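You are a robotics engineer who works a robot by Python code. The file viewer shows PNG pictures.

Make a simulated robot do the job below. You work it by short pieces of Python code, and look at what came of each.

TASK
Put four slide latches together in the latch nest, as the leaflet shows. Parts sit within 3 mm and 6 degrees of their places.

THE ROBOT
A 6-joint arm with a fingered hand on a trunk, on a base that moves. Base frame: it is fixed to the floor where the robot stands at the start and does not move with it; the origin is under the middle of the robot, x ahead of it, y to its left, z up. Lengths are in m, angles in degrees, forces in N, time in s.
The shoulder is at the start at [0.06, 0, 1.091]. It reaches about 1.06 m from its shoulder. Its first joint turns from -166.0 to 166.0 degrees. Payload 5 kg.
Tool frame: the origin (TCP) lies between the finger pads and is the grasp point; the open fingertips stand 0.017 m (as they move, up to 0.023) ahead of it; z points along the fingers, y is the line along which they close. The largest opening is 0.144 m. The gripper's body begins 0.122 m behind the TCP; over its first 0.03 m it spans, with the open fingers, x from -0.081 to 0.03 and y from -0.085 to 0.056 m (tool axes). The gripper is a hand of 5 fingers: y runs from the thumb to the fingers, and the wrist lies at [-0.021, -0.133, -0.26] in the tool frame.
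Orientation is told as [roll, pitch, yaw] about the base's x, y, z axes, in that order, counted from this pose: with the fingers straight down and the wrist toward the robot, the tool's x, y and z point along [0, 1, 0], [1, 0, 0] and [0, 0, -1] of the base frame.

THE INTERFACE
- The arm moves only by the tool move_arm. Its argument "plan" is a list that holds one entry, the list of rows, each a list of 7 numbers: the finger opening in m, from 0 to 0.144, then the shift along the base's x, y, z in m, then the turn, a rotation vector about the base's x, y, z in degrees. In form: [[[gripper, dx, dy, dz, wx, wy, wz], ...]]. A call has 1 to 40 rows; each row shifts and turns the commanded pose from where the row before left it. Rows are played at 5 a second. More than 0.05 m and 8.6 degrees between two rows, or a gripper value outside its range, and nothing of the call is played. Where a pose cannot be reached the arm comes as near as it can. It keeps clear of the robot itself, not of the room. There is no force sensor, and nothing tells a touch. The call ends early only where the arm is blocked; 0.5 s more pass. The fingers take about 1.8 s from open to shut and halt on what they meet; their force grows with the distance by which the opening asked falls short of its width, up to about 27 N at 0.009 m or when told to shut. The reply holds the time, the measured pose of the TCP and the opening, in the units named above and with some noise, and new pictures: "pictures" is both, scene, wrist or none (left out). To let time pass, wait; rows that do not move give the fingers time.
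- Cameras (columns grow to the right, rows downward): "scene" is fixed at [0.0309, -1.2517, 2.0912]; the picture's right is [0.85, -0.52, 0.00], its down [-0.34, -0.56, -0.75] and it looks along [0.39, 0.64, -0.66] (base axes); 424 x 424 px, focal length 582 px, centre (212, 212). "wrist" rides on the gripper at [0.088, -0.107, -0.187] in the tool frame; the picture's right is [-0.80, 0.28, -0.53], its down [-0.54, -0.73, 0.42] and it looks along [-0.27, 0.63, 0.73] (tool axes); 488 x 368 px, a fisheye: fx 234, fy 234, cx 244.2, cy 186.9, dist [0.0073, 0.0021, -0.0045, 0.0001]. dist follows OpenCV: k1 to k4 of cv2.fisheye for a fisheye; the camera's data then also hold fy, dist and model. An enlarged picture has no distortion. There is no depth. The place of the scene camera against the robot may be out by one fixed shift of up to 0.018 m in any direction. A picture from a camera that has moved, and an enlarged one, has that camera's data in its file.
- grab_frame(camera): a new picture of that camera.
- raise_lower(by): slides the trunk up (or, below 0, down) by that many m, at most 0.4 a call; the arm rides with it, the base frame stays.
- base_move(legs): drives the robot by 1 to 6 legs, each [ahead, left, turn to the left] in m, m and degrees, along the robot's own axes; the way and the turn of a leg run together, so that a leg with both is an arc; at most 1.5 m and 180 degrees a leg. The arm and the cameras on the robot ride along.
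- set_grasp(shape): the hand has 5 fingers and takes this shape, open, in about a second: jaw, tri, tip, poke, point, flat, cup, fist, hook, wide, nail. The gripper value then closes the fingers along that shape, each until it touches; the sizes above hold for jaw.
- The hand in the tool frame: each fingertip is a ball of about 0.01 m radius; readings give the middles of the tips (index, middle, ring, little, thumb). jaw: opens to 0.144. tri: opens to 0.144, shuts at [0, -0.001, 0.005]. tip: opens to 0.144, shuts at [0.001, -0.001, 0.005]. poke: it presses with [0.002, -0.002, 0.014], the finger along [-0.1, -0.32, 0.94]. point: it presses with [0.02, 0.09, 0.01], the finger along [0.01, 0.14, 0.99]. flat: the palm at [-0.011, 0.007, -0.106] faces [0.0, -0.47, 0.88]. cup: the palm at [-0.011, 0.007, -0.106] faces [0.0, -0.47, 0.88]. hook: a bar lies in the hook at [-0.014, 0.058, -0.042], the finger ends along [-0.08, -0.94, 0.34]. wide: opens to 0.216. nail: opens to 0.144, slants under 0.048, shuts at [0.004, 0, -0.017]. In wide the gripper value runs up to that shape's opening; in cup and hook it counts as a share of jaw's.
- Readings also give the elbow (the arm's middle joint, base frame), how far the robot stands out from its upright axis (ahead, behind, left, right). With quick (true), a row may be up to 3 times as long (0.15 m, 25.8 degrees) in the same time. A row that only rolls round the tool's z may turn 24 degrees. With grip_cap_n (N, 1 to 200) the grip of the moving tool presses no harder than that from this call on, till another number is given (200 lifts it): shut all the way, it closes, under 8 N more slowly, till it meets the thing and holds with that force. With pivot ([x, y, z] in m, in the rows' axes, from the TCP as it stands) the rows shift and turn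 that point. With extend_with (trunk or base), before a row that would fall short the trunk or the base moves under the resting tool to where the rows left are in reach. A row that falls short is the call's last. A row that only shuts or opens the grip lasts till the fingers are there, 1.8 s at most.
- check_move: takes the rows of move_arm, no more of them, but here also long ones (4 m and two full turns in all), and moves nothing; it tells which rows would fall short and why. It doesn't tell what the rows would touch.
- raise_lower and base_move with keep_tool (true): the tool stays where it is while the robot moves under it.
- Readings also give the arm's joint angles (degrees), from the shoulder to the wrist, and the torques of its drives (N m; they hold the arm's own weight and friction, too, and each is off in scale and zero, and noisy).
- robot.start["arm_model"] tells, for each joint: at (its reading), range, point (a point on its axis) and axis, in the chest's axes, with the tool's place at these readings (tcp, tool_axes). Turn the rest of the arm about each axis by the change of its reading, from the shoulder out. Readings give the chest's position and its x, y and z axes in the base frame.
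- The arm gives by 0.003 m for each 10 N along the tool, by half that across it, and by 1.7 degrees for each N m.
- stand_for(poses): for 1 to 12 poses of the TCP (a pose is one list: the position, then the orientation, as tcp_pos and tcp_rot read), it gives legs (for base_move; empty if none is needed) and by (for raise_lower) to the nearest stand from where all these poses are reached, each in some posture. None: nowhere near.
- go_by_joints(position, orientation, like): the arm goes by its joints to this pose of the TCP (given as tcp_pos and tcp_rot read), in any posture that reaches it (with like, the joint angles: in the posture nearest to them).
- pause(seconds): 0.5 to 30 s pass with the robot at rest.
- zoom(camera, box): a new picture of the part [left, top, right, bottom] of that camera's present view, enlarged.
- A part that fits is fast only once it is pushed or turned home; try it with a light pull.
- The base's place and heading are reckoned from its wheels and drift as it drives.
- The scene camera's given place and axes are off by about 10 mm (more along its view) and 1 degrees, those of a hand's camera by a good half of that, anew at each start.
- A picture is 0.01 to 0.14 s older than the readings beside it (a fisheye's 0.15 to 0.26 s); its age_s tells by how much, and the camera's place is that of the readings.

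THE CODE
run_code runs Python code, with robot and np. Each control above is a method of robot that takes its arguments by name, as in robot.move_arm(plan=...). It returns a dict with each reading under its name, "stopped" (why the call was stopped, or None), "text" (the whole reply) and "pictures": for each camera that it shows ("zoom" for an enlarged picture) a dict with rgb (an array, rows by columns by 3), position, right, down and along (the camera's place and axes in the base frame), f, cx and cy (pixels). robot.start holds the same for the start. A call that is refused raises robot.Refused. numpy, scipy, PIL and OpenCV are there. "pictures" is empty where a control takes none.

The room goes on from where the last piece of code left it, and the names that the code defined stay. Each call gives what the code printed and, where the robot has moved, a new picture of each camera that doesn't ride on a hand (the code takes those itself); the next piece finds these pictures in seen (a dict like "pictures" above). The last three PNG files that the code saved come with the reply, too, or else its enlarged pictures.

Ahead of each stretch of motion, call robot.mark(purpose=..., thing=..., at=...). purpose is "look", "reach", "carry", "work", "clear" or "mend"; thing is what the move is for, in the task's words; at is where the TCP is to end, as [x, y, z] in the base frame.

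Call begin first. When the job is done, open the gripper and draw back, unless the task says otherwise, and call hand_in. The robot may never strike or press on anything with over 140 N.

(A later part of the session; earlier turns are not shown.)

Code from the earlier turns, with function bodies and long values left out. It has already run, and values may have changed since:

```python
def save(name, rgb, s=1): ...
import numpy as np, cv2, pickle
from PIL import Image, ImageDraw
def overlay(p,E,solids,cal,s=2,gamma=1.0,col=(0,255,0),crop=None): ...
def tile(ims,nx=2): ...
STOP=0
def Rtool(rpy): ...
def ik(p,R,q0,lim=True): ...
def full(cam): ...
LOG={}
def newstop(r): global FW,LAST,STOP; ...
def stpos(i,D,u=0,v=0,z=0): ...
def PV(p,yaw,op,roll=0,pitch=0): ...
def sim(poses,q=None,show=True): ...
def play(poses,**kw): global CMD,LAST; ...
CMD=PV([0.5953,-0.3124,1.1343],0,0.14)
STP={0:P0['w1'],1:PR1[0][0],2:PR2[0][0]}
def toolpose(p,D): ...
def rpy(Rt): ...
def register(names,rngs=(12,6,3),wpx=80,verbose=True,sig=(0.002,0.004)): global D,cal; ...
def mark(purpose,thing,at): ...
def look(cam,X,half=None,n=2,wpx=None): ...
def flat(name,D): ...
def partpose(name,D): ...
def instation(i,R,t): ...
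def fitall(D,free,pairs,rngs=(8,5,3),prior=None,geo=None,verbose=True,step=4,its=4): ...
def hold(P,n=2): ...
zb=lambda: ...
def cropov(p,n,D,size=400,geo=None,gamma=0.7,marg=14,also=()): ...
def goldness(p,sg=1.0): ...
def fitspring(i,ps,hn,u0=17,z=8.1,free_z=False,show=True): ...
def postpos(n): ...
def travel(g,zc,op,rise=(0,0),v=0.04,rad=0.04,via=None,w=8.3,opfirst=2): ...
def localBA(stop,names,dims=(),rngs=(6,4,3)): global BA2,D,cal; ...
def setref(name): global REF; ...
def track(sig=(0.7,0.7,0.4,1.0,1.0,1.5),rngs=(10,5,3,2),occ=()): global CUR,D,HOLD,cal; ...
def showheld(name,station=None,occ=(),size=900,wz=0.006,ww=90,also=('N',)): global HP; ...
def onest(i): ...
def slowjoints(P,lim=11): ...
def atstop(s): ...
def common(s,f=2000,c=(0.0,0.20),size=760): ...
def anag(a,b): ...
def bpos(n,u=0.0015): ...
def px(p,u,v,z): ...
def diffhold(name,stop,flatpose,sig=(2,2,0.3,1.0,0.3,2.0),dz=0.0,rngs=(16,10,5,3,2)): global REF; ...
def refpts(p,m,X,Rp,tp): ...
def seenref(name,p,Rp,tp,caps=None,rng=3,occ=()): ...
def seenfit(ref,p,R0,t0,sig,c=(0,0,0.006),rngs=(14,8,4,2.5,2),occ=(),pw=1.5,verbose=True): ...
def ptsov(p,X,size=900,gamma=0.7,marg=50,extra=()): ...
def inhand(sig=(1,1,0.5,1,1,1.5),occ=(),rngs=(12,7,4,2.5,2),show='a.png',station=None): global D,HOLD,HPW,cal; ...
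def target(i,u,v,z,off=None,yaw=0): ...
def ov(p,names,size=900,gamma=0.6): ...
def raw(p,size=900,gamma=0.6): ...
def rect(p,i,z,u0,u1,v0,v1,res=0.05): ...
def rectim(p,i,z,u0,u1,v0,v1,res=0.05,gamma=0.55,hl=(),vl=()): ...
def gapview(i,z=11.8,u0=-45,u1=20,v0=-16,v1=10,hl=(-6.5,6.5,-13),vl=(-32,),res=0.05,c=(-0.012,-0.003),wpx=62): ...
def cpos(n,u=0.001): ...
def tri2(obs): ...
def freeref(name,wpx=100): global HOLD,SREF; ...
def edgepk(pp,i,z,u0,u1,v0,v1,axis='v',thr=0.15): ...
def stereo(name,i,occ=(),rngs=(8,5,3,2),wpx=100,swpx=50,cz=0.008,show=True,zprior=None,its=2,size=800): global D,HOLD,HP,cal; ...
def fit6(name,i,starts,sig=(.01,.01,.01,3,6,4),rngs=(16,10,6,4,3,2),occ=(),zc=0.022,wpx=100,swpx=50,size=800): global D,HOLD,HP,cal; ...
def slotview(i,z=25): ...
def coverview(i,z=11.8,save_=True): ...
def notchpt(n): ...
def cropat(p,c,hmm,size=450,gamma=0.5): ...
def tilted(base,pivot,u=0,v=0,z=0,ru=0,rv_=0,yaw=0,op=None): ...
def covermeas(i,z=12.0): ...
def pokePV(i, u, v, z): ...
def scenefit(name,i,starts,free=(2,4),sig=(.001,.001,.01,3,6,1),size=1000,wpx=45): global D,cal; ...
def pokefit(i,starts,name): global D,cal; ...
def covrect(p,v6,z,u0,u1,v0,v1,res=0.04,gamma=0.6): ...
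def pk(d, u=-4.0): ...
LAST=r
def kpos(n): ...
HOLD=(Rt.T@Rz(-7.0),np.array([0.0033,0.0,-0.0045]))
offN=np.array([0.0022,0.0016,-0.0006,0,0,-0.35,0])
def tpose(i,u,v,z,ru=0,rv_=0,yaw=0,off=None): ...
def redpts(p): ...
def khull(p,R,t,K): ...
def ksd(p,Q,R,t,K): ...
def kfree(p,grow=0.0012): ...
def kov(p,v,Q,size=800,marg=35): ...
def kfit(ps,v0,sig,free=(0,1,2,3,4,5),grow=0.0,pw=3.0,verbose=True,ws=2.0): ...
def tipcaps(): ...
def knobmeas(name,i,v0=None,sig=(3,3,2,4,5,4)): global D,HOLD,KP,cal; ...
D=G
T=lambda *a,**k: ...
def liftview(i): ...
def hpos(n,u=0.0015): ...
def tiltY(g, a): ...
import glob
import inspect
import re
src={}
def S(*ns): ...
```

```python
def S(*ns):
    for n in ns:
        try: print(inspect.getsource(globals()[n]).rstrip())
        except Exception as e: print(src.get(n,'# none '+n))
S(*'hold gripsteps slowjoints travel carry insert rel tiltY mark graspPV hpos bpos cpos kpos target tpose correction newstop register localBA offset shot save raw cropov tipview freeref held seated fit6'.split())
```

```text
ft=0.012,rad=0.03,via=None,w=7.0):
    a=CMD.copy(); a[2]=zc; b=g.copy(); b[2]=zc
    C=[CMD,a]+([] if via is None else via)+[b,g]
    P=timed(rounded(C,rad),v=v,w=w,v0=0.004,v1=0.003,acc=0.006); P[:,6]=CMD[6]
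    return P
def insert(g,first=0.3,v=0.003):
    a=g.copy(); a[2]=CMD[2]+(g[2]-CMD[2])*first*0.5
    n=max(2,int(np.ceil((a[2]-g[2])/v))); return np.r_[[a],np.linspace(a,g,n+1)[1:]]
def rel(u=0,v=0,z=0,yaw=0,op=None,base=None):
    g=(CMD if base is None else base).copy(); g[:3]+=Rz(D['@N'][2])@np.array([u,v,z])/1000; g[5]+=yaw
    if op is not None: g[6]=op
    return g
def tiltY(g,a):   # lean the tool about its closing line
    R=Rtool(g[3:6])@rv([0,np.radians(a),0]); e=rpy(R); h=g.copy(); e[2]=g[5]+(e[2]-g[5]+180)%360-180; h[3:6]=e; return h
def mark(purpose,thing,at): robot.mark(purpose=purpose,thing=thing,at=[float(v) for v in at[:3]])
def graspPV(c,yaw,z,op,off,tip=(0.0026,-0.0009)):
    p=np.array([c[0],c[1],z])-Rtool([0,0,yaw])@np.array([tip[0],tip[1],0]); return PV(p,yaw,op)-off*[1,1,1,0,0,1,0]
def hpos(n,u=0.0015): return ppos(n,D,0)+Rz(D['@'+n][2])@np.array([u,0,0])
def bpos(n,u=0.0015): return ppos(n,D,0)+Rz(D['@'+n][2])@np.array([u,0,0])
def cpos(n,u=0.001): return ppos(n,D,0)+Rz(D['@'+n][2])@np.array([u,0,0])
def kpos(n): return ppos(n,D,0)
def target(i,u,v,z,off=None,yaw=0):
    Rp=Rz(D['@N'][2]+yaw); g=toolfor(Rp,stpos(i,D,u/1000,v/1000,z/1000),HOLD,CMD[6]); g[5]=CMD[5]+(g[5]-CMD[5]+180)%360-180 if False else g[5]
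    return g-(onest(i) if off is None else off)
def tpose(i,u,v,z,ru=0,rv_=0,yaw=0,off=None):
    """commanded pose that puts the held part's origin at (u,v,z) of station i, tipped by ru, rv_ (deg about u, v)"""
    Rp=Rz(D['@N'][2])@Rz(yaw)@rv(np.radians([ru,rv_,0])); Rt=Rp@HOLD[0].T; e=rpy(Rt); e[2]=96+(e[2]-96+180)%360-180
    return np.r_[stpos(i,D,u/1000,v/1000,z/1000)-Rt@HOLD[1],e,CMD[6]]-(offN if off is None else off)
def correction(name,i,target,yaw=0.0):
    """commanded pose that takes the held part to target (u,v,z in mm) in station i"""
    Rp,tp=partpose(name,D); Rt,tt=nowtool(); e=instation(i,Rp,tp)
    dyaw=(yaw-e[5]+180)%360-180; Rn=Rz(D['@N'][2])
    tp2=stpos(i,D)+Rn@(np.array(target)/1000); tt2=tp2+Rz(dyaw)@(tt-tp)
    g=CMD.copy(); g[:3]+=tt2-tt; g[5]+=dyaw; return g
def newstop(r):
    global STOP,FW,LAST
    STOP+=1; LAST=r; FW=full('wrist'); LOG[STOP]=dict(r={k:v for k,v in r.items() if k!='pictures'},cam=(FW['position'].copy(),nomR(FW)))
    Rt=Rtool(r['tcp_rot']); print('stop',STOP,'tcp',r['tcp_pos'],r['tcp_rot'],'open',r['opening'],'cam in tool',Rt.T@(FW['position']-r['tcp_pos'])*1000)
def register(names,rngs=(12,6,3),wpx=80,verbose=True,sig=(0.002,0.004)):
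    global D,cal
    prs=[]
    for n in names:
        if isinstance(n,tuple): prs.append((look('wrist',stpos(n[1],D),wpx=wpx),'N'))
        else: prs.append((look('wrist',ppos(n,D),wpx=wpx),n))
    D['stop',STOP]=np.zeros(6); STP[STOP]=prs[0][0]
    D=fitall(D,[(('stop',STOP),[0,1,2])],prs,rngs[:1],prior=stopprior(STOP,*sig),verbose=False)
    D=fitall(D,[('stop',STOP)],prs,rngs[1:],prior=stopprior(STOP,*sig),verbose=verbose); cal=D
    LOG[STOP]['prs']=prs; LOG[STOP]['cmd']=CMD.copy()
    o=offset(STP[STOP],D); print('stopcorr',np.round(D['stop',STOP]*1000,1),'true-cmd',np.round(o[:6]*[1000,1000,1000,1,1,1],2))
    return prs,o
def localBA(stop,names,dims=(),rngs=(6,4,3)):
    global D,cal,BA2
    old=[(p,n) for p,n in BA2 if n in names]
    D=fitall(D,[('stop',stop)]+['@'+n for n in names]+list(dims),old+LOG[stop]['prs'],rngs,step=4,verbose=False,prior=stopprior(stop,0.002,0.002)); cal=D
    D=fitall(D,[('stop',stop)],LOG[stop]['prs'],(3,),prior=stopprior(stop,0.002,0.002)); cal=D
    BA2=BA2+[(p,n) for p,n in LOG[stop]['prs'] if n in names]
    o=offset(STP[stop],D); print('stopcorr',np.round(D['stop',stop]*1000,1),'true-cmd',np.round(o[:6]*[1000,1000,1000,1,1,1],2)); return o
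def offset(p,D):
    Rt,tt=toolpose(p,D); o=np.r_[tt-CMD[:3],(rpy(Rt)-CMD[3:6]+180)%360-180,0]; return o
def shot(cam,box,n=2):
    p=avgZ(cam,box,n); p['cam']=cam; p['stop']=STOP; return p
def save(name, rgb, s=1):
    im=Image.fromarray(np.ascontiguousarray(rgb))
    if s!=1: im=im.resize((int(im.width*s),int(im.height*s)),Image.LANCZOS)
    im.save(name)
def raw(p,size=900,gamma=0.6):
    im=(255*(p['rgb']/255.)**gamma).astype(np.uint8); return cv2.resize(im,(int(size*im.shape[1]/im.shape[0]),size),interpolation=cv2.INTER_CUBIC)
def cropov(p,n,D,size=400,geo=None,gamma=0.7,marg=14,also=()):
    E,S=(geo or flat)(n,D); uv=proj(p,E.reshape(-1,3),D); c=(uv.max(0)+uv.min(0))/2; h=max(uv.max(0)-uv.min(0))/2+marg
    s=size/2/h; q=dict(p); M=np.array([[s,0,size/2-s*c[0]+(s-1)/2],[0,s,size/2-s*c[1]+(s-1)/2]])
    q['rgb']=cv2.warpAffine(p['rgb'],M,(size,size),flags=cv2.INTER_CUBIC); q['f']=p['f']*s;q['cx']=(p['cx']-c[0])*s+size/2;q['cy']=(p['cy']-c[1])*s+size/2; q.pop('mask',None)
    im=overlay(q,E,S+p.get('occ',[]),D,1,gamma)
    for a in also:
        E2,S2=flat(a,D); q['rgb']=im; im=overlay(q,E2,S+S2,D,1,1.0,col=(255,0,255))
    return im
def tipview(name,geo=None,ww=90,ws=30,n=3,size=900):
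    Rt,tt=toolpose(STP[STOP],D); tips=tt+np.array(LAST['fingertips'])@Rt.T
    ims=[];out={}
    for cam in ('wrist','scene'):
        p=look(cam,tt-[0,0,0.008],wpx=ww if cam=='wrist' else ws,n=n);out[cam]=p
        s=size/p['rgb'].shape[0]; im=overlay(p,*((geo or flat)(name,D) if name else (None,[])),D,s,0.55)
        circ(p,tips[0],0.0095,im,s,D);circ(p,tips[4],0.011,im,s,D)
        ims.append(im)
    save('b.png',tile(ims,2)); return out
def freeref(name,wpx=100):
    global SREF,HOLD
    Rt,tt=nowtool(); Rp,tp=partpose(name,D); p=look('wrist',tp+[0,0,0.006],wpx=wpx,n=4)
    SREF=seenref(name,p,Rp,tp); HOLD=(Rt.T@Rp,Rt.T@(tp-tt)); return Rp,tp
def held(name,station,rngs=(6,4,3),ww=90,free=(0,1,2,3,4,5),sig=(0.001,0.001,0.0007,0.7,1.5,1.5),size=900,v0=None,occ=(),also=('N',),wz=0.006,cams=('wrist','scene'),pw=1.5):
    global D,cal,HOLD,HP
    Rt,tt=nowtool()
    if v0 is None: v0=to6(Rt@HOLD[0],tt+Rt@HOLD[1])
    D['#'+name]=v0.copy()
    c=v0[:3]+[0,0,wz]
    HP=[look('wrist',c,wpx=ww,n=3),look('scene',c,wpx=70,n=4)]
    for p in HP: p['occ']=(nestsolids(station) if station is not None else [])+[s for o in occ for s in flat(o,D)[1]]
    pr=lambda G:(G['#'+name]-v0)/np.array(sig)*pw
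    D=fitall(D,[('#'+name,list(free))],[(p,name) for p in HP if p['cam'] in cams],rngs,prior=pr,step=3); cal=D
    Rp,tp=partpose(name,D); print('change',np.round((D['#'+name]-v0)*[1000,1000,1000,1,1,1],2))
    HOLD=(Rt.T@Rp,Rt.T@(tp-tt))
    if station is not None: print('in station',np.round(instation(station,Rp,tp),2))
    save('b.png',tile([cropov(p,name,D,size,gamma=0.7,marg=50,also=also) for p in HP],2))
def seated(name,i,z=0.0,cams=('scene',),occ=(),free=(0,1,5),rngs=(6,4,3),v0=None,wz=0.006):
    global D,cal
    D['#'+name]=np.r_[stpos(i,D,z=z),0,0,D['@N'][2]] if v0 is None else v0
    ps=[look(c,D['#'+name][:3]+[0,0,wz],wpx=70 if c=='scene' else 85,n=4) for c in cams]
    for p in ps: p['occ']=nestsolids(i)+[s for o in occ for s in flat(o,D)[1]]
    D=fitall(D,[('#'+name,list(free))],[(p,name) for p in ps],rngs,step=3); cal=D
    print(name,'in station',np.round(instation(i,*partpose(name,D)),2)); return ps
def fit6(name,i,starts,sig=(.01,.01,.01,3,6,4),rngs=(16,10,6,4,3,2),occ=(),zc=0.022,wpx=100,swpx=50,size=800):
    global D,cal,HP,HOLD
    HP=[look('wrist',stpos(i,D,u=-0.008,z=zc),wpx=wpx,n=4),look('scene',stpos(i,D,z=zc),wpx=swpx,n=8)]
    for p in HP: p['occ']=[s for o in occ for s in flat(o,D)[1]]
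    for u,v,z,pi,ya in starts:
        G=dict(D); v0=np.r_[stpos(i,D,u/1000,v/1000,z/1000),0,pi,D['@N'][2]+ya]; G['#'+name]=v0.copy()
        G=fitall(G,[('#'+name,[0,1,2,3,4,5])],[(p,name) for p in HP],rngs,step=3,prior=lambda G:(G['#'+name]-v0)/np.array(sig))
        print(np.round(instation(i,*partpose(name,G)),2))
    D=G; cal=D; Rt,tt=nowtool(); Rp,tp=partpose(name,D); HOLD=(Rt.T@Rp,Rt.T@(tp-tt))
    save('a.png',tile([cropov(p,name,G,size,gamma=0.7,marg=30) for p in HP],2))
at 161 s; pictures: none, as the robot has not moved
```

```python
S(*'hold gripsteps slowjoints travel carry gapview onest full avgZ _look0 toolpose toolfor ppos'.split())
p=full('scene'); save('a.png',p['rgb'],2.2)
print(LAST['text'][:1500])
```

```text
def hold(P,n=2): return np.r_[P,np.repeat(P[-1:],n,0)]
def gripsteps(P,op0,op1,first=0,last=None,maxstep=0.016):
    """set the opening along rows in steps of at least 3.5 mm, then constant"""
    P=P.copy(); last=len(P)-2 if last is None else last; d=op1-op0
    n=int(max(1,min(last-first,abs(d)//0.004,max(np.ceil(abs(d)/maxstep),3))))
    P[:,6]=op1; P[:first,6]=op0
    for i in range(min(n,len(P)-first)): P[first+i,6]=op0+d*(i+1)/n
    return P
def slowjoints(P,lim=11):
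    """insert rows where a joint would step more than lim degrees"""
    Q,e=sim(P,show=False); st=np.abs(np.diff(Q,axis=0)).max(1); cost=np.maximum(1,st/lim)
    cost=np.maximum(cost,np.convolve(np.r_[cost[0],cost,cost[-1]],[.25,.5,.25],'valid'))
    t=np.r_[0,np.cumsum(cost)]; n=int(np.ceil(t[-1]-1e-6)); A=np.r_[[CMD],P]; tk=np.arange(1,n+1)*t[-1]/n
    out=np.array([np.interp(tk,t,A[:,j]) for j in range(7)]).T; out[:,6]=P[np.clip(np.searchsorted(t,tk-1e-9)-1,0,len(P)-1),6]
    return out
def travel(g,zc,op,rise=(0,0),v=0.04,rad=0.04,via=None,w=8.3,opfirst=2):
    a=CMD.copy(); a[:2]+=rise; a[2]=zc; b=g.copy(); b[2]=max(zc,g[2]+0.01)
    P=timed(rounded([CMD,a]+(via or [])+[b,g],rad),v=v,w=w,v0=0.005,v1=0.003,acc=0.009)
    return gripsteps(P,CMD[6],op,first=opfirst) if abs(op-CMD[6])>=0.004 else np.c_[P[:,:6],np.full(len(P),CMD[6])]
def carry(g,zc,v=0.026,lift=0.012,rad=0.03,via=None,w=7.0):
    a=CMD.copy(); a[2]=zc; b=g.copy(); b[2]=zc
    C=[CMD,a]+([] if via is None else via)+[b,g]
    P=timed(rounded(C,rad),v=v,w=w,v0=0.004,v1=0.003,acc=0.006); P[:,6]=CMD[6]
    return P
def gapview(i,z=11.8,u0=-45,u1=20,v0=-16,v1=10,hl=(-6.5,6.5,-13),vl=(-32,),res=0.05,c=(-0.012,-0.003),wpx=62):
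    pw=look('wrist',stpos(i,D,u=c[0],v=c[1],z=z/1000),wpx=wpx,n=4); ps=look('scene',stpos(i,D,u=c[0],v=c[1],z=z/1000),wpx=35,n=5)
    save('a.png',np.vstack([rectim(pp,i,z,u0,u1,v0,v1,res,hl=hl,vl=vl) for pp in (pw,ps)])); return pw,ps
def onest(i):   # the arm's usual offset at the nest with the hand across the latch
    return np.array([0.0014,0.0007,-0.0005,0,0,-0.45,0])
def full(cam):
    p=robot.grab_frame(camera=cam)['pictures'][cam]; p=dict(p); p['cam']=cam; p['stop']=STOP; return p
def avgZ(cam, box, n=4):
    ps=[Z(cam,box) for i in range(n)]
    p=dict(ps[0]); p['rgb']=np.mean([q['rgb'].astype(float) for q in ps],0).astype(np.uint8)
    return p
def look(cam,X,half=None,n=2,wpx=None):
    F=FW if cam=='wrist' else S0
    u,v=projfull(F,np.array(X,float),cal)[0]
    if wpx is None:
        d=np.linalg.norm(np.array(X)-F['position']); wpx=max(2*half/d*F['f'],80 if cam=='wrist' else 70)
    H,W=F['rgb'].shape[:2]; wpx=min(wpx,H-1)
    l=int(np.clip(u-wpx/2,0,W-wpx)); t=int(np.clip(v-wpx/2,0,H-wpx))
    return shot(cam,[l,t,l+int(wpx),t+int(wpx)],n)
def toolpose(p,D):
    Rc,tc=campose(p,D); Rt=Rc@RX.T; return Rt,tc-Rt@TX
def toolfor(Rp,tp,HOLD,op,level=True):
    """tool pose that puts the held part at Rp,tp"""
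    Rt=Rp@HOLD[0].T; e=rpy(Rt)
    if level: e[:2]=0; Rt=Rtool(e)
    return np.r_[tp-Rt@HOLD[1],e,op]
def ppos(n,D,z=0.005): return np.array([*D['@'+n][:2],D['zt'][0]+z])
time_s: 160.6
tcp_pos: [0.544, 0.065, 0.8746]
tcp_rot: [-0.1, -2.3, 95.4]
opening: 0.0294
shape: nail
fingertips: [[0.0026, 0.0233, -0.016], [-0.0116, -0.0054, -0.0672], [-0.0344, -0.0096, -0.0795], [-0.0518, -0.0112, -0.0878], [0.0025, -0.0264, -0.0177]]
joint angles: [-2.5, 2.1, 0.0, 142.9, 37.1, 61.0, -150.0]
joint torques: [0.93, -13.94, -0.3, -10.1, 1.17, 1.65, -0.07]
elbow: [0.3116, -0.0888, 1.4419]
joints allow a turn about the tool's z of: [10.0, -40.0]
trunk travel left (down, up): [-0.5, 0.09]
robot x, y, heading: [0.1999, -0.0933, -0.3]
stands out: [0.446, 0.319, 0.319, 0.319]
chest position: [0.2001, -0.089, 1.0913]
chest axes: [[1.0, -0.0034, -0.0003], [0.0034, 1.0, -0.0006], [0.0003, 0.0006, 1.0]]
at 161 s; pictures: a.png
```

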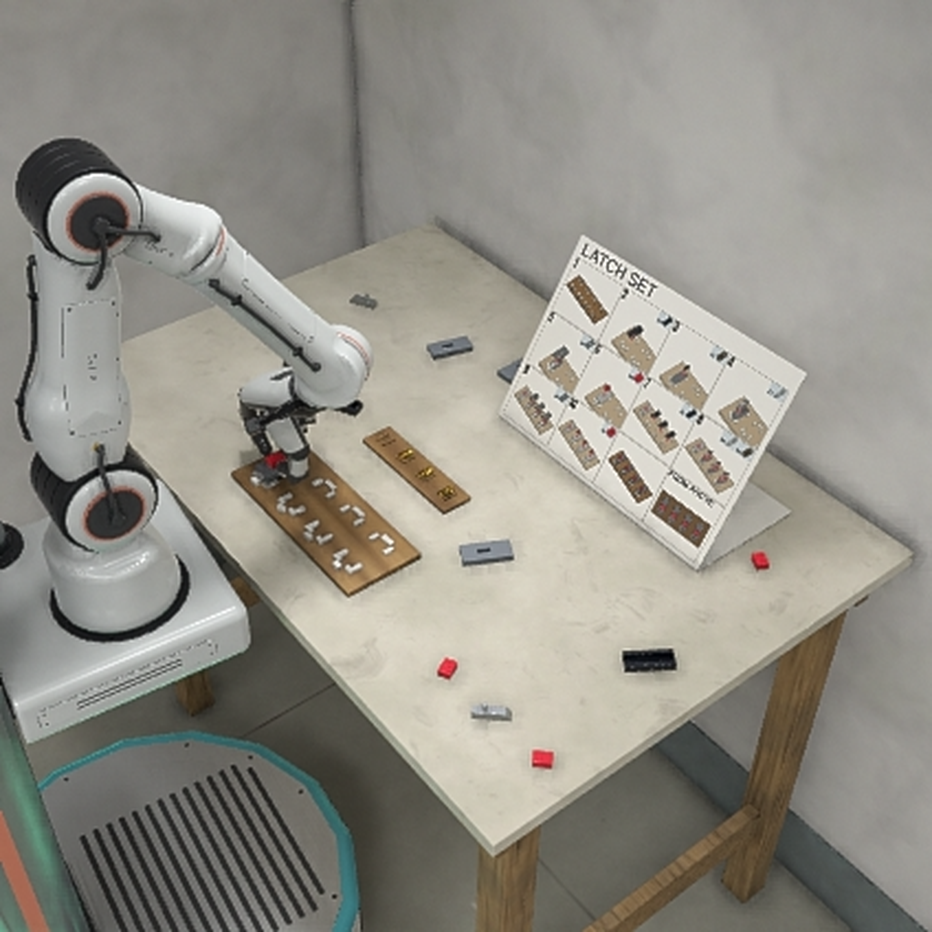

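```python
im=Image.open('leaf.png'); print(im.size); im.save('a.png')
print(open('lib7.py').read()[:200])
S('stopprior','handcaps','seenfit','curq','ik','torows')
```

```text
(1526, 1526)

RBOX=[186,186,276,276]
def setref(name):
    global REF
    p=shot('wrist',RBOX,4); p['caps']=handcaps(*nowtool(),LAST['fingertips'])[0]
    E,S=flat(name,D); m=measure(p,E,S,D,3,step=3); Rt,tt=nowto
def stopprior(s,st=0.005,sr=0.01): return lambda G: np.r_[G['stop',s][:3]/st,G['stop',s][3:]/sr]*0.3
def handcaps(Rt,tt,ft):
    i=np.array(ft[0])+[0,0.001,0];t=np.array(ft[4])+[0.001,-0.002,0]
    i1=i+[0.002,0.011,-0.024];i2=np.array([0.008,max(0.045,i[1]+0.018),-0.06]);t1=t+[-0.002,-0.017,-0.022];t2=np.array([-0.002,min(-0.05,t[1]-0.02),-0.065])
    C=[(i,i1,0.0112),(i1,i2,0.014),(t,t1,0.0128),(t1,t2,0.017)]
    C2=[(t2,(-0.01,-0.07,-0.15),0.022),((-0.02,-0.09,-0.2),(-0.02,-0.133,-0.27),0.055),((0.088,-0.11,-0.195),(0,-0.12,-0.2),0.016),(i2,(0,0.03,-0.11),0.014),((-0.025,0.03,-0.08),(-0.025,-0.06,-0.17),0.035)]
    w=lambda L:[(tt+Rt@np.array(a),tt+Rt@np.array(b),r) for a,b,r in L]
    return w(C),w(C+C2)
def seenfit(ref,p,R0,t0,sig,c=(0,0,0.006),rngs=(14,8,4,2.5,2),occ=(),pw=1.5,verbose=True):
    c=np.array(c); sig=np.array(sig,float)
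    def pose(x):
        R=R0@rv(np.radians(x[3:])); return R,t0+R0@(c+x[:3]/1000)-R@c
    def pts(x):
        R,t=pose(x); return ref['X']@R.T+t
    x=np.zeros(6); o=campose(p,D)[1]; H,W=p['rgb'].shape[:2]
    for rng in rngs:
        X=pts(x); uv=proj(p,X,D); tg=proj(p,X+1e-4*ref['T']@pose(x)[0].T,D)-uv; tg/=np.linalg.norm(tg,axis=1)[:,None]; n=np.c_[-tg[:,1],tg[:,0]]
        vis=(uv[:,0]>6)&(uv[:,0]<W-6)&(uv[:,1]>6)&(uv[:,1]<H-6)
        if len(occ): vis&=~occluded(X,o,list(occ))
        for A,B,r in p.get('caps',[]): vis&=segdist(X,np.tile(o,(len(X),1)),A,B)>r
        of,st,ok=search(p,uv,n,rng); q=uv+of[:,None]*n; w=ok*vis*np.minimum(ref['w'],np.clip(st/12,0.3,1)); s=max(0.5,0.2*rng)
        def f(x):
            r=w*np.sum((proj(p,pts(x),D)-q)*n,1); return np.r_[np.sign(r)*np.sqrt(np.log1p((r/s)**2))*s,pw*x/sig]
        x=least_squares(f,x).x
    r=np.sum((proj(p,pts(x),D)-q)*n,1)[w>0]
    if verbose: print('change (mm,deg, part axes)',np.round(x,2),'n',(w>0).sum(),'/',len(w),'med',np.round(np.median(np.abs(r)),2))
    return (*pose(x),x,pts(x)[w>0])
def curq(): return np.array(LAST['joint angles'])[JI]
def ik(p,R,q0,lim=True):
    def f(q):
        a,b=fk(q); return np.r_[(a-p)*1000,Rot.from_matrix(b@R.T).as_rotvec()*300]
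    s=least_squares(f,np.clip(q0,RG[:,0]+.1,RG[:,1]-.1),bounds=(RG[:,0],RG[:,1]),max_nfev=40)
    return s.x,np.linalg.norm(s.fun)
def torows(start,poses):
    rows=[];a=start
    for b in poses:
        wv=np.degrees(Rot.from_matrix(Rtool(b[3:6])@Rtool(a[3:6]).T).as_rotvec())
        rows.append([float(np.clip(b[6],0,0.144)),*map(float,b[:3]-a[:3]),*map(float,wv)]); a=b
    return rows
at 161 s; pictures: a.png
```

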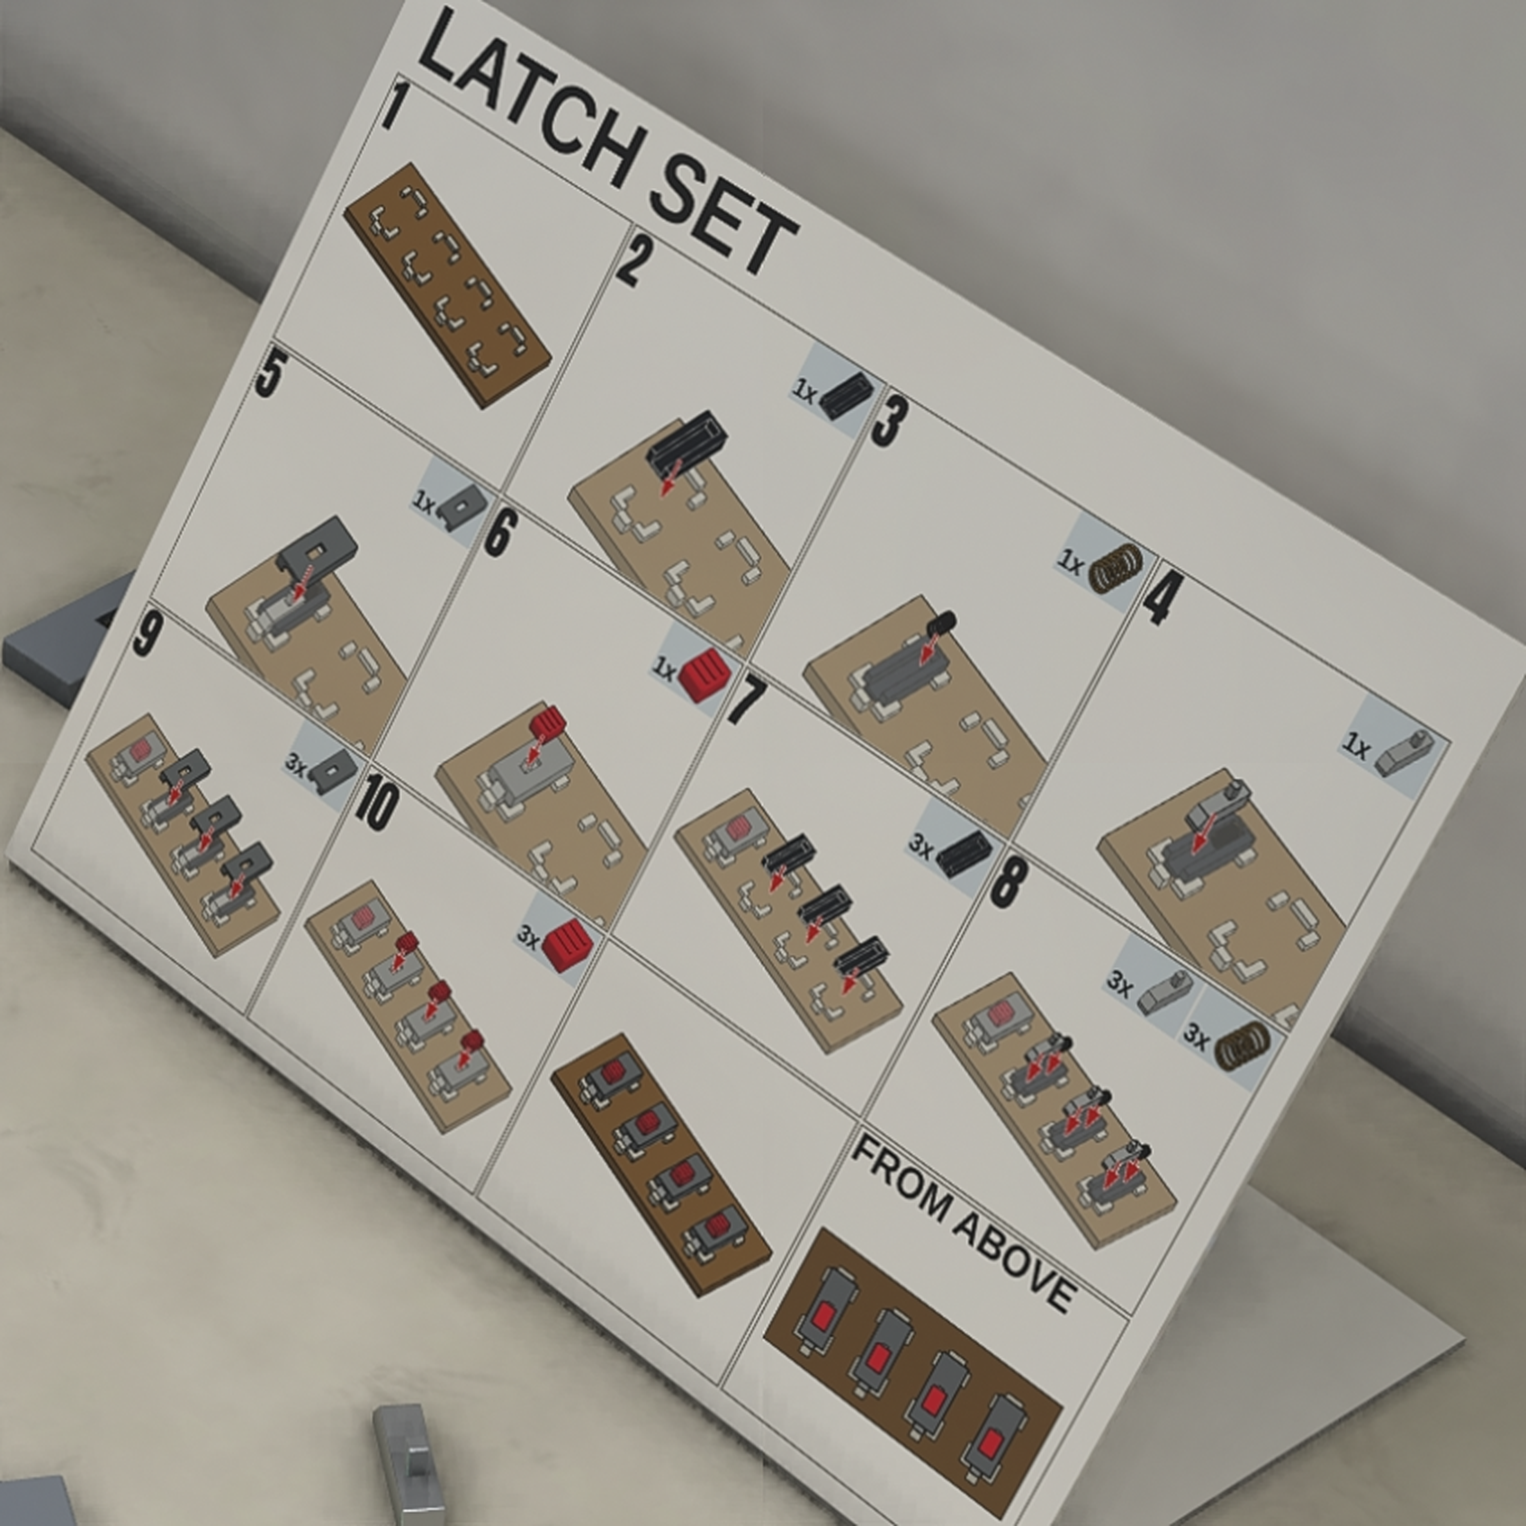

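```python
print(D['zt'],zb(),D['T'],D['S'])
# offsets measured at earlier stops
for k,v in LOG.items():
    if 'cmd' in v and k in STP:
        CM=CMD; 
        try:
            Rt,tt=toolpose(STP[k],D); o=np.r_[(tt-v['cmd'][:3])*1000,(rpy(Rt)-v['cmd'][3:6]+180)%360-180]
            print(k,np.round(v['cmd'][[0,1,2,5]],3),np.round(o,2),np.round(v['r']['joint angles']))
        except Exception as e: print(k,e)
```

```text
[0.8492] 0.8604496203441665 [0.0495 0.1995 0.0074] [0.0186 0.0056]
3 [ 0.682 -0.473  0.865 59.967] [-1.71 -0.63  3.82  0.05 -0.15 -0.5 ] [  54.   43.    0.   81.    8.   90. -155.]
4 [ 0.682 -0.473  0.865 59.967] [-1.27 -0.37  2.87 -0.03 -0.15 -0.5 ] [  54.   43.    0.   81.    8.   90. -155.]
5 [ 0.682 -0.473  0.865 59.967] [-0.79  0.19  2.74 -0.02 -0.12 -0.47] [  54.   42.    0.   81.    8.   90. -155.]
6 [ 0.682 -0.473  0.869 59.967] [-1.51  0.62  1.36 -0.01 -0.12 -0.48] [  54.   42.    0.   82.    8.   90. -155.]
7 [ 0.682 -0.473  0.863 59.967] [-0.8   0.08  4.99 -0.   -0.18 -0.49] [  53.   43.    0.   81.    8.   90. -155.]
8 [ 0.682 -0.473  0.865 59.967] [-0.25  0.39  3.11 -0.01 -0.33 -0.57] [  54.   43.    0.   81.    8.   90. -155.]
9 [ 0.682 -0.473  0.893 59.967] [-0.34  0.29 -0.65 -0.03 -0.13 -0.44] [  53.   41.    0.   81.    7.   93. -154.]
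10 [ 0.552  0.065  0.891 95.641] [ 0.51  2.26  2.08  0.46  0.15 -0.49] [  -4.   -0.    0.  141.   33.   61. -143.]
11 [ 0.552  0.065  0.891 95.641] [ 0.82  1.52  0.61  0.21  0.02 -0.45] [  -5.   -0.    0.  141.   33.   61. -143.]
12 [ 0.595 -0.234  0.891 55.495] [-0.22 -0.47  0.37  0.08 -0.21 -0.38] [  44.    8.    0.  131.   27.   67. -148.]
13 [ 0.598 -0.234  0.847 55.346] [ 0.05 -0.4  -1.23 -0.   -0.18 -0.23] [  43.   14.    0.  132.   32.   61. -152.]
14 [ 0.598 -0.234  0.844 55.346] [ 0.22 -0.43  0.61  0.02 -0.29 -0.25] [  43.   14.    0.  132.   32.   61. -152.]
15 [ 0.598 -0.234  0.844 55.346] [ 0.27 -0.22 -0.33 -0.02 -0.25 -0.28] [  43.   14.    0.  132.   33.   61. -152.]
16 [ 0.554  0.065  0.863 96.282] [ 0.75  0.8  -0.74  0.26 -0.13 -0.55] [  -4.    5.    0.  141.   37.   58. -148.]
17 [ 0.554  0.066  0.855 96.684] [ 1.9   0.71  2.4   0.17 -0.15 -0.44] [  -4.    6.    0.  141.   38.   57. -149.]
18 [ 0.552  0.066  0.854 96.684] [ 2.81  0.51  3.18  0.18 -0.18 -0.48] [  -4.    6.    0.  141.   38.   57. -149.]
19 [ 0.553  0.065  0.854 96.284] [ 1.49  0.98  1.66  0.31 -0.17 -0.1 ] [  -4.    6.    0.  141.   38.   57. -149.]
20 [   0.712    0.055    0.876 -173.938] [ 3.44  0.8  -1.23  0.27 -0.34 -0.28] [-17.  39.   0.  86. -30. 112. 153.]
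21 [   0.709    0.054    0.853 -173.664] [ 3.67  0.7   0.38  0.19 -0.24 -0.43] [-17.  41.   0.  87. -28. 108. 154.]
22 [   0.709    0.054    0.851 -173.664] [ 3.2   0.71  1.51  0.25 -0.37 -0.58] [-17.  41.   0.  87. -28. 108. 154.]
23 [   0.566    0.07     0.874 -173.775] [ 2.84  1.25 -0.97  0.24 -0.32 -0.35] [-24.  22.   0. 114. -18.  95. 164.]
24 [   0.565    0.069    0.865 -173.775] [ 3.52  1.67  1.73  0.14 -0.27 -0.41] [-24.  23.   0. 115. -17.  94. 164.]
25 [   0.565    0.068    0.866 -173.775] [ 2.88  1.06 -0.45  0.17 -0.4  -0.4 ] [-24.  23.   0. 115. -17.  94. 164.]
26 [   0.573    0.069    0.865 -173.775] [ 1.7   0.56  0.61  0.24 -0.56 -0.37] [-24.  24.   0. 113. -18.  95. 164.]
27 [  0.788   0.294   0.876 -65.345] [ 2.97  0.94 -0.75 -0.24 -0.26 -0.46] [-48.  49.   0.  69. -64.  97.  95.]
28 [  0.785   0.294   0.854 -64.569] [ 3.17  0.59 -1.53  0.11 -0.02 -0.26] [-48.  50.   0.  71. -62.  93.  98.]
29 [  0.785   0.294   0.855 -64.569] [ 2.83  0.43 -0.9   0.06  0.01 -0.23] [-48.  50.   0.  71. -62.  93.  98.]
30 [  0.785   0.294   0.875 -64.569] [ 3.08  0.93 -1.24  0.05 -0.02 -0.25] [-48.  48.   0.  70. -63.  95.  96.]
31 [ 0.547  0.064  0.885 95.469] [ 1.87  1.27 -1.37  0.09  0.26 -0.35] [  -5.    0.    0.  142.   34.   60. -144.]
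32 [  0.836  -0.269   0.869 -25.365] [ 2.05  0.51 -1.53 -0.6   0.63 -0.51] [ 17.  21.   0. 116. -44.   8.  46.]
33 [  0.836  -0.268   0.849 -25.793] [ 0.21  0.52 -0.82 -0.69  0.57 -0.66] [ 17.  24.   0. 117. -62.   7.  65.]
34 [  0.837  -0.269   0.848 -25.793] [ 0.43  0.2  -1.55 -0.72  0.41 -0.64] [ 17.  24.   0. 116. -62.   7.  66.]
36 [ 0.54   0.064  0.875 96.039] [ 1.99  1.26 -0.46  0.04 -0.14 -0.44] [  -4.    1.    0.  143.   36.   59. -146.]
37 [ 0.539  0.064  0.868 95.464] [ 2.15  1.32  1.94 -0.   -0.26 -0.44] [  -4.    2.    0.  144.   37.   58. -147.]
38 [ 0.539  0.063  0.868 96.564] [ 2.2   1.79  0.76  0.14 -0.16 -0.58] [  -4.    2.    0.  143.   36.   58. -148.]
39 [ 0.539  0.063  0.868 96.564] [ 1.96  0.99  0.    0.13 -0.2  -0.54] [  -4.    2.    0.  143.   36.   58. -148.]
40 [ 0.525  0.174  0.862 91.978] [ 1.75  1.69 -0.93  0.38  0.29 -0.16] [ -25.    4.    0.  143.   54.   44. -134.]
41 [ 0.525  0.174  0.846 91.689] [ 2.17  2.23 -0.44  0.09 -0.06 -0.43] [ -25.    6.    0.  143.   59.   42. -138.]
42 [ 0.525  0.174  0.846 91.689] [ 2.74  1.82 -2.83 -0.26 -0.   -0.3 ] [ -24.    6.    0.  143.   59.   42. -139.]
43 [ 0.554  0.065  0.876 96.54 ] [ 2.6   2.19  0.1   0.18 -0.38 -0.42] [  -4.    3.    0.  140.   35.   60. -146.]
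44 [ 0.553  0.063  0.872 95.84 ] [ 2.34  1.32  1.66  0.05 -0.29 -0.2 ] [  -4.    3.    0.  141.   35.   59. -146.]
45 [ 0.553  0.064  0.872 95.84 ] [ 2.81  1.2   0.21  0.15 -0.24 -0.19] [  -4.    3.    0.  141.   36.   59. -146.]
46 [ 0.553  0.064  0.864 95.99 ] [ 2.47  2.09  2.37  0.28 -0.27 -0.5 ] [  -4.    4.    0.  141.   37.   58. -147.]
47 [ 0.553  0.063  0.864 96.29 ] [ 2.67  2.45  2.71 -0.16 -0.1  -0.36] [  -4.    4.    0.  141.   37.   58. -148.]
48 [ 0.553  0.063  0.859 96.29 ] [ 2.51  2.76  6.55 -0.   -0.28 -0.38] [  -4.    5.    0.  141.   37.   58. -148.]
49 [ 0.553  0.063  0.853 96.69 ] [ 2.96  2.31  8.42  0.15 -0.18 -0.42] [  -4.    5.    0.  141.   37.   58. -148.]
50 [ 0.56   0.067  0.915 96.4  ] [ 2.89  2.43 -1.73  0.4   0.1  -0.21] [  -5.   -2.    0.  138.   29.   65. -141.]
51 [ 0.552  0.063  0.869 96.374] [ 2.45  1.62 -0.06  0.31  0.04 -0.17] [  -4.    4.    0.  141.   36.   59. -147.]
52 [ 0.552  0.063  0.868 96.406] [ 2.74  1.94  1.   -0.   -0.19 -0.16] [  -2.    4.    0.  142.   38.   61. -153.]
53 [ 0.552  0.063  0.86  96.374] [ 2.45  1.73  6.77 -0.06  0.13 -0.41] [  -4.    4.    0.  141.   36.   58. -147.]
54 [ 0.552  0.063  0.856 96.392] [ 3.64  2.1  10.45 -0.6  -0.02 -0.62] [  -5.    5.    0.  140.   34.   58. -144.]
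55 [ 0.569  0.068  0.913 96.4  ] [ 1.31  1.5  -2.02  0.12  0.31 -0.35] [  -5.   -0.    0.  137.   29.   64. -140.]
56 [ 0.569  0.068  0.913 96.4  ] [ 2.79  1.26 -0.49 -0.11  0.57 -0.37] [  -5.   -0.    0.  137.   29.   64. -140.]
57 [ 0.571  0.057  0.889 96.35 ] [ 3.45  3.56  8.51  0.07 -0.11 -0.48] [  -3.    2.    0.  137.   31.   63. -143.]
58 [ 0.57   0.065  0.904 96.35 ] [ 2.13  1.38  0.12 -0.02  0.31 -0.29] [  -5.    1.    0.  137.   30.   64. -142.]
59 [ 0.566  0.067  0.887 96.35 ] [ 2.51  3.45 10.56  0.43 -0.12 -0.61] [  -5.    2.    0.  138.   32.   62. -142.]
60 [ 0.571  0.067  0.893 96.35 ] [ 1.29  0.38  3.63  0.1  -0.01 -0.3 ] [  -5.    2.    0.  137.   31.   63. -142.]
61 [ 0.569  0.068  0.885 96.35 ] [ 3.41  1.75 11.12  0.03 -0.09 -0.49] [  -5.    2.    0.  137.   32.   62. -142.]
62 [ 0.638  0.368  0.863 79.42 ] [ 3.06  1.25  0.22 -0.03 -0.3   0.06] [-41.  25.   0. 111.  53.  30. -98.]
63 [ 0.638  0.368  0.846 80.557] [ 2.96  1.64  0.44  0.06 -0.25 -0.32] [ -41.   27.    0.  111.   56.   30. -102.]
64 [ 0.638  0.368  0.846 80.557] [ 3.16  1.68 -0.79  0.06 -0.3  -0.15] [ -41.   27.    0.  111.   56.   29. -102.]
65 [ 0.547  0.063  0.886 93.535] [ 2.15  2.09  0.44  0.6   0.18 -0.47] [  -0.    5.    0.  139.   33.   68. -147.]
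66 [ 0.547  0.063  0.886 93.535] [ 2.04  1.73 -0.23  0.69  0.23 -0.44] [  -0.    5.    0.  139.   33.   68. -147.]
67 [ 0.543  0.065  0.88  94.729] [ 2.41  1.26 -0.28  0.87  0.28 -0.4 ] [   0.    7.    0.  139.   34.   69. -151.]
68 [ 0.544  0.064  0.87  95.485] [ 2.64  1.57  4.84 -0.13 -0.14 -0.17] [  -2.    2.    0.  143.   37.   61. -150.]
69 [ 0.544  0.064  0.879 95.485] [ 1.75  1.19 -1.04  0.08 -0.09 -0.12] [  -2.    2.    0.  143.   37.   61. -150.]
70 [ 0.545  0.064  0.881 95.485] [ 1.09  1.35 -0.96 -0.09 -0.2  -0.11] [  -2.    1.    0.  143.   36.   62. -149.]
71 [ 0.544  0.064  0.875 95.485] [ 0.71  1.18  0.3  -0.01  0.02 -0.13] [  -2.    2.    0.  143.   37.   61. -150.]
at 161 s; pictures: none, as the robot has not moved
```

```python
zt=D['zt'][0]
offL=np.array([0.0027,0.0013,-0.0008,0,0,-0.3,0])
def leanPV(c,yaw,z,op,off,a,tip=(0.0033,-0.0004),zn=-0.0047):
    """nail pinch at c with the TCP at the level z (for no lean), leaning a deg about the closing line through the nail ends"""
    g=PV([0,0,0],yaw,op); h=tiltY(g,a); R=Rtool(h[3:6]); 
    h[:3]=np.array([c[0],c[1],z-zn])-R@np.array([tip[0],tip[1],zn]); return h-off*[1,1,1,0,0,1,0]
for n in ('H2','H1'):
  for a in (0,-8,8,-15,15):
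    g=leanPV(hpos(n),D['@'+n][2]+90,zt+0.016,0.036,offL,a)
    P=travel(g,0.905,0.036); print(n,a,end=' '); Q,e=sim(P)
    g2=leanPV(hpos(n),D['@'+n][2]+90,zt-0.005,0.036,offL,a); print('   down',np.round(ik(g2[:3],Rtool(g2[3:6]),Q[-1])[0]))
```

```text
H2 0 rows 15 ikerr 0.0 max step [ 3.  2.  2. 19.  8. 19.] end q [ -25.   10.  133.   94.    4. -101.] min [ -25.   -2.  133.   34.    4. -150.] max [ -2.  10. 143.  94.  63. -55.]
   down [ -25.   13.  134.  132.    6. -140.]
H2 -8 rows 15 ikerr 0.0 max step [ 4.  3.  2. 62.  9. 67.] end q [-31.  10. 134. -99.   7.  91.] min [ -31.   -4.  134.  -99.    5. -150.] max [ -2.  10. 143.  64.  63.  91.]
   down [ -31.   13.  134. -127.    8.  117.]
H2 8 rows 15 ikerr 0.0 max step [2. 2. 1. 8. 6. 8.] end q [-20.  12. 133.  85.  15. -98.] min [ -20.   -2.  132.   34.   15. -150.] max [ -2.  12. 143.  85.  64. -81.]
   down [ -20.   15.  133.   99.   16. -111.]
H2 -15 rows 15 ikerr 0.0 max step [ 5.  3.  3. 67. 11. 56.] end q [-36.  10. 134.  90. -17. -87.] min [ -36.   -6.  133.   34.  -17. -150.] max [ -2.  10. 145. 120.  63. -77.]
   down [-36.  13. 134.  77. -17. -74.]
H2 15 rows 15 ikerr 0.0 max step [2. 2. 1. 6. 5. 8.] end q [-16.  14. 131.  82.  25. -99.] min [ -16.   -1.  131.   34.   25. -150.] max [ -2.  14. 143.  82.  64. -88.]
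   down [ -16.   17.  132.   90.   25. -107.]
H1 0 rows 13 ikerr 0.0 max step [ 5.  3.  3.  6.  8. 11.] end q [-34.  18. 122.  65.  14. -88.] min [ -34.   -2.  122.   34.   14. -150.] max [ -2.  18. 143.  65.  64. -75.]
   down [ -34.   21.  122.   78.   13. -101.]
H1 -8 rows 13 ikerr 0.0 max step [ 6.  3.  4. 16. 10. 21.] end q [-38.  17. 124.  56.   4. -74.] min [ -38.   -2.  124.   28.    4. -150.] max [ -2.  17. 143.  61.  63. -49.]
   down [ -38.   19.  124.  111.    3. -130.]
H1 8 rows 13 ikerr 0.0 max step [ 5.  3.  4.  5.  6. 10.] end q [-29.  20. 120.  65.  25. -91.] min [ -29.   -1.  120.   34.   25. -150.] max [ -2.  20. 143.  65.  64. -83.]
   down [-29.  23. 120.  72.  24. -98.]
H1 -15 rows 13 ikerr 0.0 max step [ 7.  3.  4. 62. 12. 69.] end q [-42.  16. 125. -99.   6.  78.] min [ -42.   -3.  125.  -99.    4. -150.] max [ -2.  16. 143.  66.  63.  78.]
   down [ -42.   19.  126. -126.    7.  105.]
H1 15 rows 13 ikerr 0.0 max step [ 4.  3.  4.  4.  5. 10.] end q [-26.  23. 117.  63.  33. -92.] min [ -26.   -1.  117.   34.   33. -150.] max [ -2.  23. 143.  63.  64. -86.]
   down [-26.  25. 118.  68.  33. -97.]
at 161 s; pictures: none, as the robot has not moved
```

```python
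n='H2'
g=leanPV(hpos(n),D['@'+n][2]+90,zt+0.013,0.036,offL,8)
P=travel(g,0.908,0.036,opfirst=3); P=hold(P,2); sim(P); print(np.round(P[:5],4))
mark('reach','housing',leanPV(hpos(n),D['@'+n][2]+90,zt-0.005,0.036,offL,8))
r=play(P,grip_cap_n=10); newstop(r)
prs,off=register(['H2','H1']); off=localBA(STOP,['H2'])
print(np.round(D['@H2'],4))
save('a.png',tile([cropov(p,nm,D,700,marg=40) for p,nm in prs],2))
```

```text
rows 17 ikerr 0.0 max step [2. 2. 1. 9. 6. 9.] end q [ -20.   12.  133.   87.   15. -100.] min [ -20.   -2.  132.   34.   15. -150.] max [ -2.  12. 143.  87.  64. -80.]
[[ 0.5442  0.064   0.8815 -0.1294 -2.4478 95.485   0.026 ]
 [ 0.5449  0.0645  0.8962 -0.0887 -2.4356 95.1664  0.026 ]
 [ 0.5563  0.0716  0.9055  0.5041 -2.2571 90.5212  0.026 ]
 [ 0.5719  0.0813  0.9079  1.3241 -2.0102 84.0963  0.031 ]
 [ 0.5908  0.0932  0.908   2.3145 -1.7119 76.3359  0.036 ]]
t 164.2 tcp-cmd mm [ 1.5  0.8 -1. ] rot [ 0.1  0.2 -0.3] open 0.0347 tips [0.0032, 0.0295, -0.0157] [0.0033, -0.0285, -0.0182]
stop 72 tcp [0.7008, 0.1619, 0.8615] [8.1, 0.2, 31.5] open 0.0347 cam in tool [  87.8229 -107.2829 -187.6242]
H2/w:404/404:0.26 H1/w:471/471:0.34
stopcorr [-0.5 -2.9 -1.1  8.   0.7  4.8] true-cmd [ 1.14  0.21 -1.52  0.45 -0.23 -0.15]
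H2/w:410/410:0.23 H1/w:471/471:0.22
stopcorr [-0.9 -1.8 -1.   4.5 -0.3  2.7] true-cmd [ 1.    0.34 -1.32  0.25 -0.17 -0.27]
[  0.6995   0.1659 -58.5254]
at 164 s; pictures: scene, a.png
```

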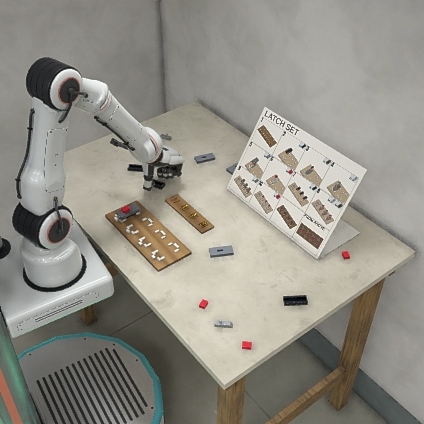

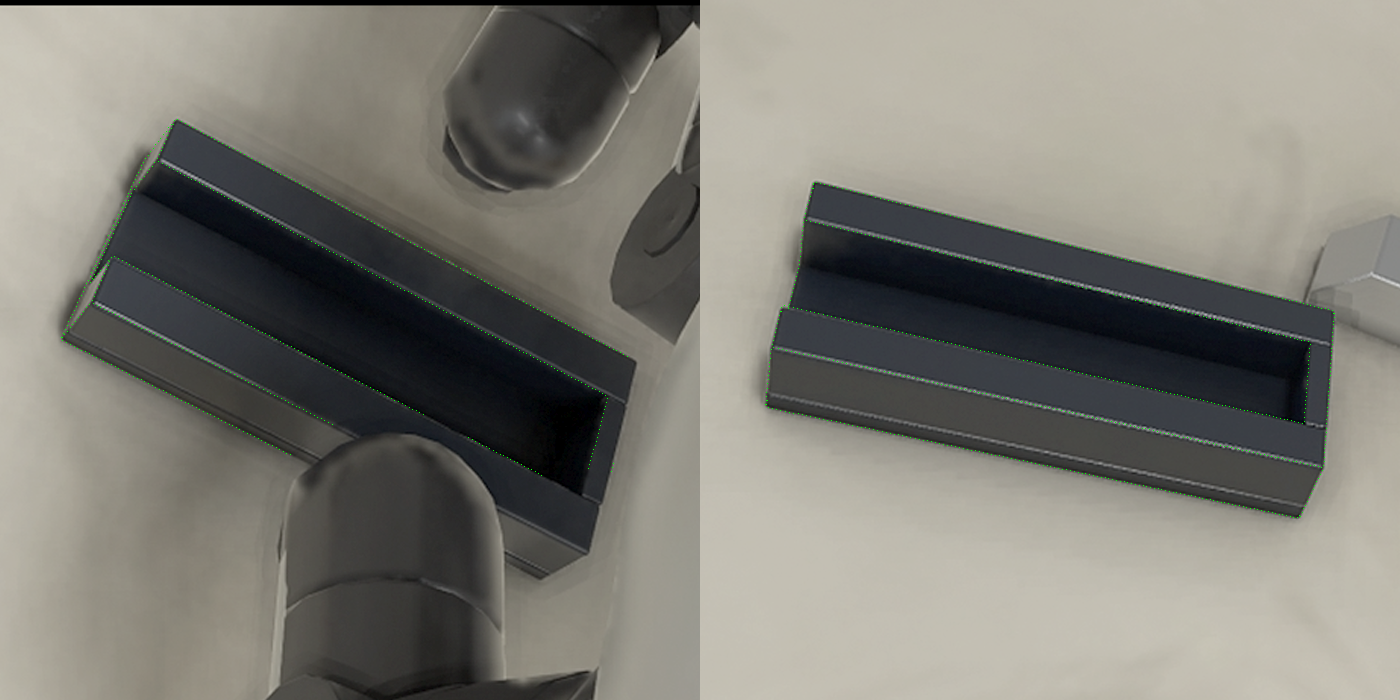

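```python
ps=look('scene',stpos(0,D,z=0.012),wpx=44,n=16); ps['caps']=[]; ps['occ']=[]
G=dict(D); G['#H3']=np.r_[stpos(0,D),0,0,D['@N'][2]]; G['#C2']=np.r_[stpos(0,D,z=0.0081),0,0,D['@N'][2]]; G['#K1']=np.r_[stpos(0,D,u=-0.0083,z=0.0192),0,0,D['@N'][2]]
def multiov(p,names,G,size=1000,gamma=0.6):
    s=size/p['rgb'].shape[0]; q=dict(p); q['rgb']=cv2.resize(p['rgb'],None,fx=s,fy=s,interpolation=cv2.INTER_CUBIC); q['f']=p['f']*s; q['cx']=p['cx']*s; q['cy']=p['cy']*s; q.pop('mask',None)
    SS=[x for n in names for x in flat(n,G)[1]]; g=gamma
    for n in names:
        q['rgb']=overlay(q,flat(n,G)[0],SS,G,1,g); g=1.0
    return q['rgb']
save('a.png',np.hstack([multiov(ps,['H3','C2','K1'],G,800),raw(ps,800)]))
G2=fitall(G,[('#C2',[0,1,5])],[(ps,'C2')],(4,3,2),step=3); print(np.round(instation(0,*partpose('C2',G2)),2))
G2=fitall(G,[('#K1',[0,1,5])],[(ps,'K1')],(4,3,2),step=3); print(np.round(instation(0,*partpose('K1',G2)),2))
```

```text
C2/s:253/315:0.32
[0.26 0.48 8.1  0.   0.   0.37]
K1/s:99/109:0.31
[-8.32  1.16 19.2   0.    0.    0.9 ]
at 164 s; pictures: a.png
```

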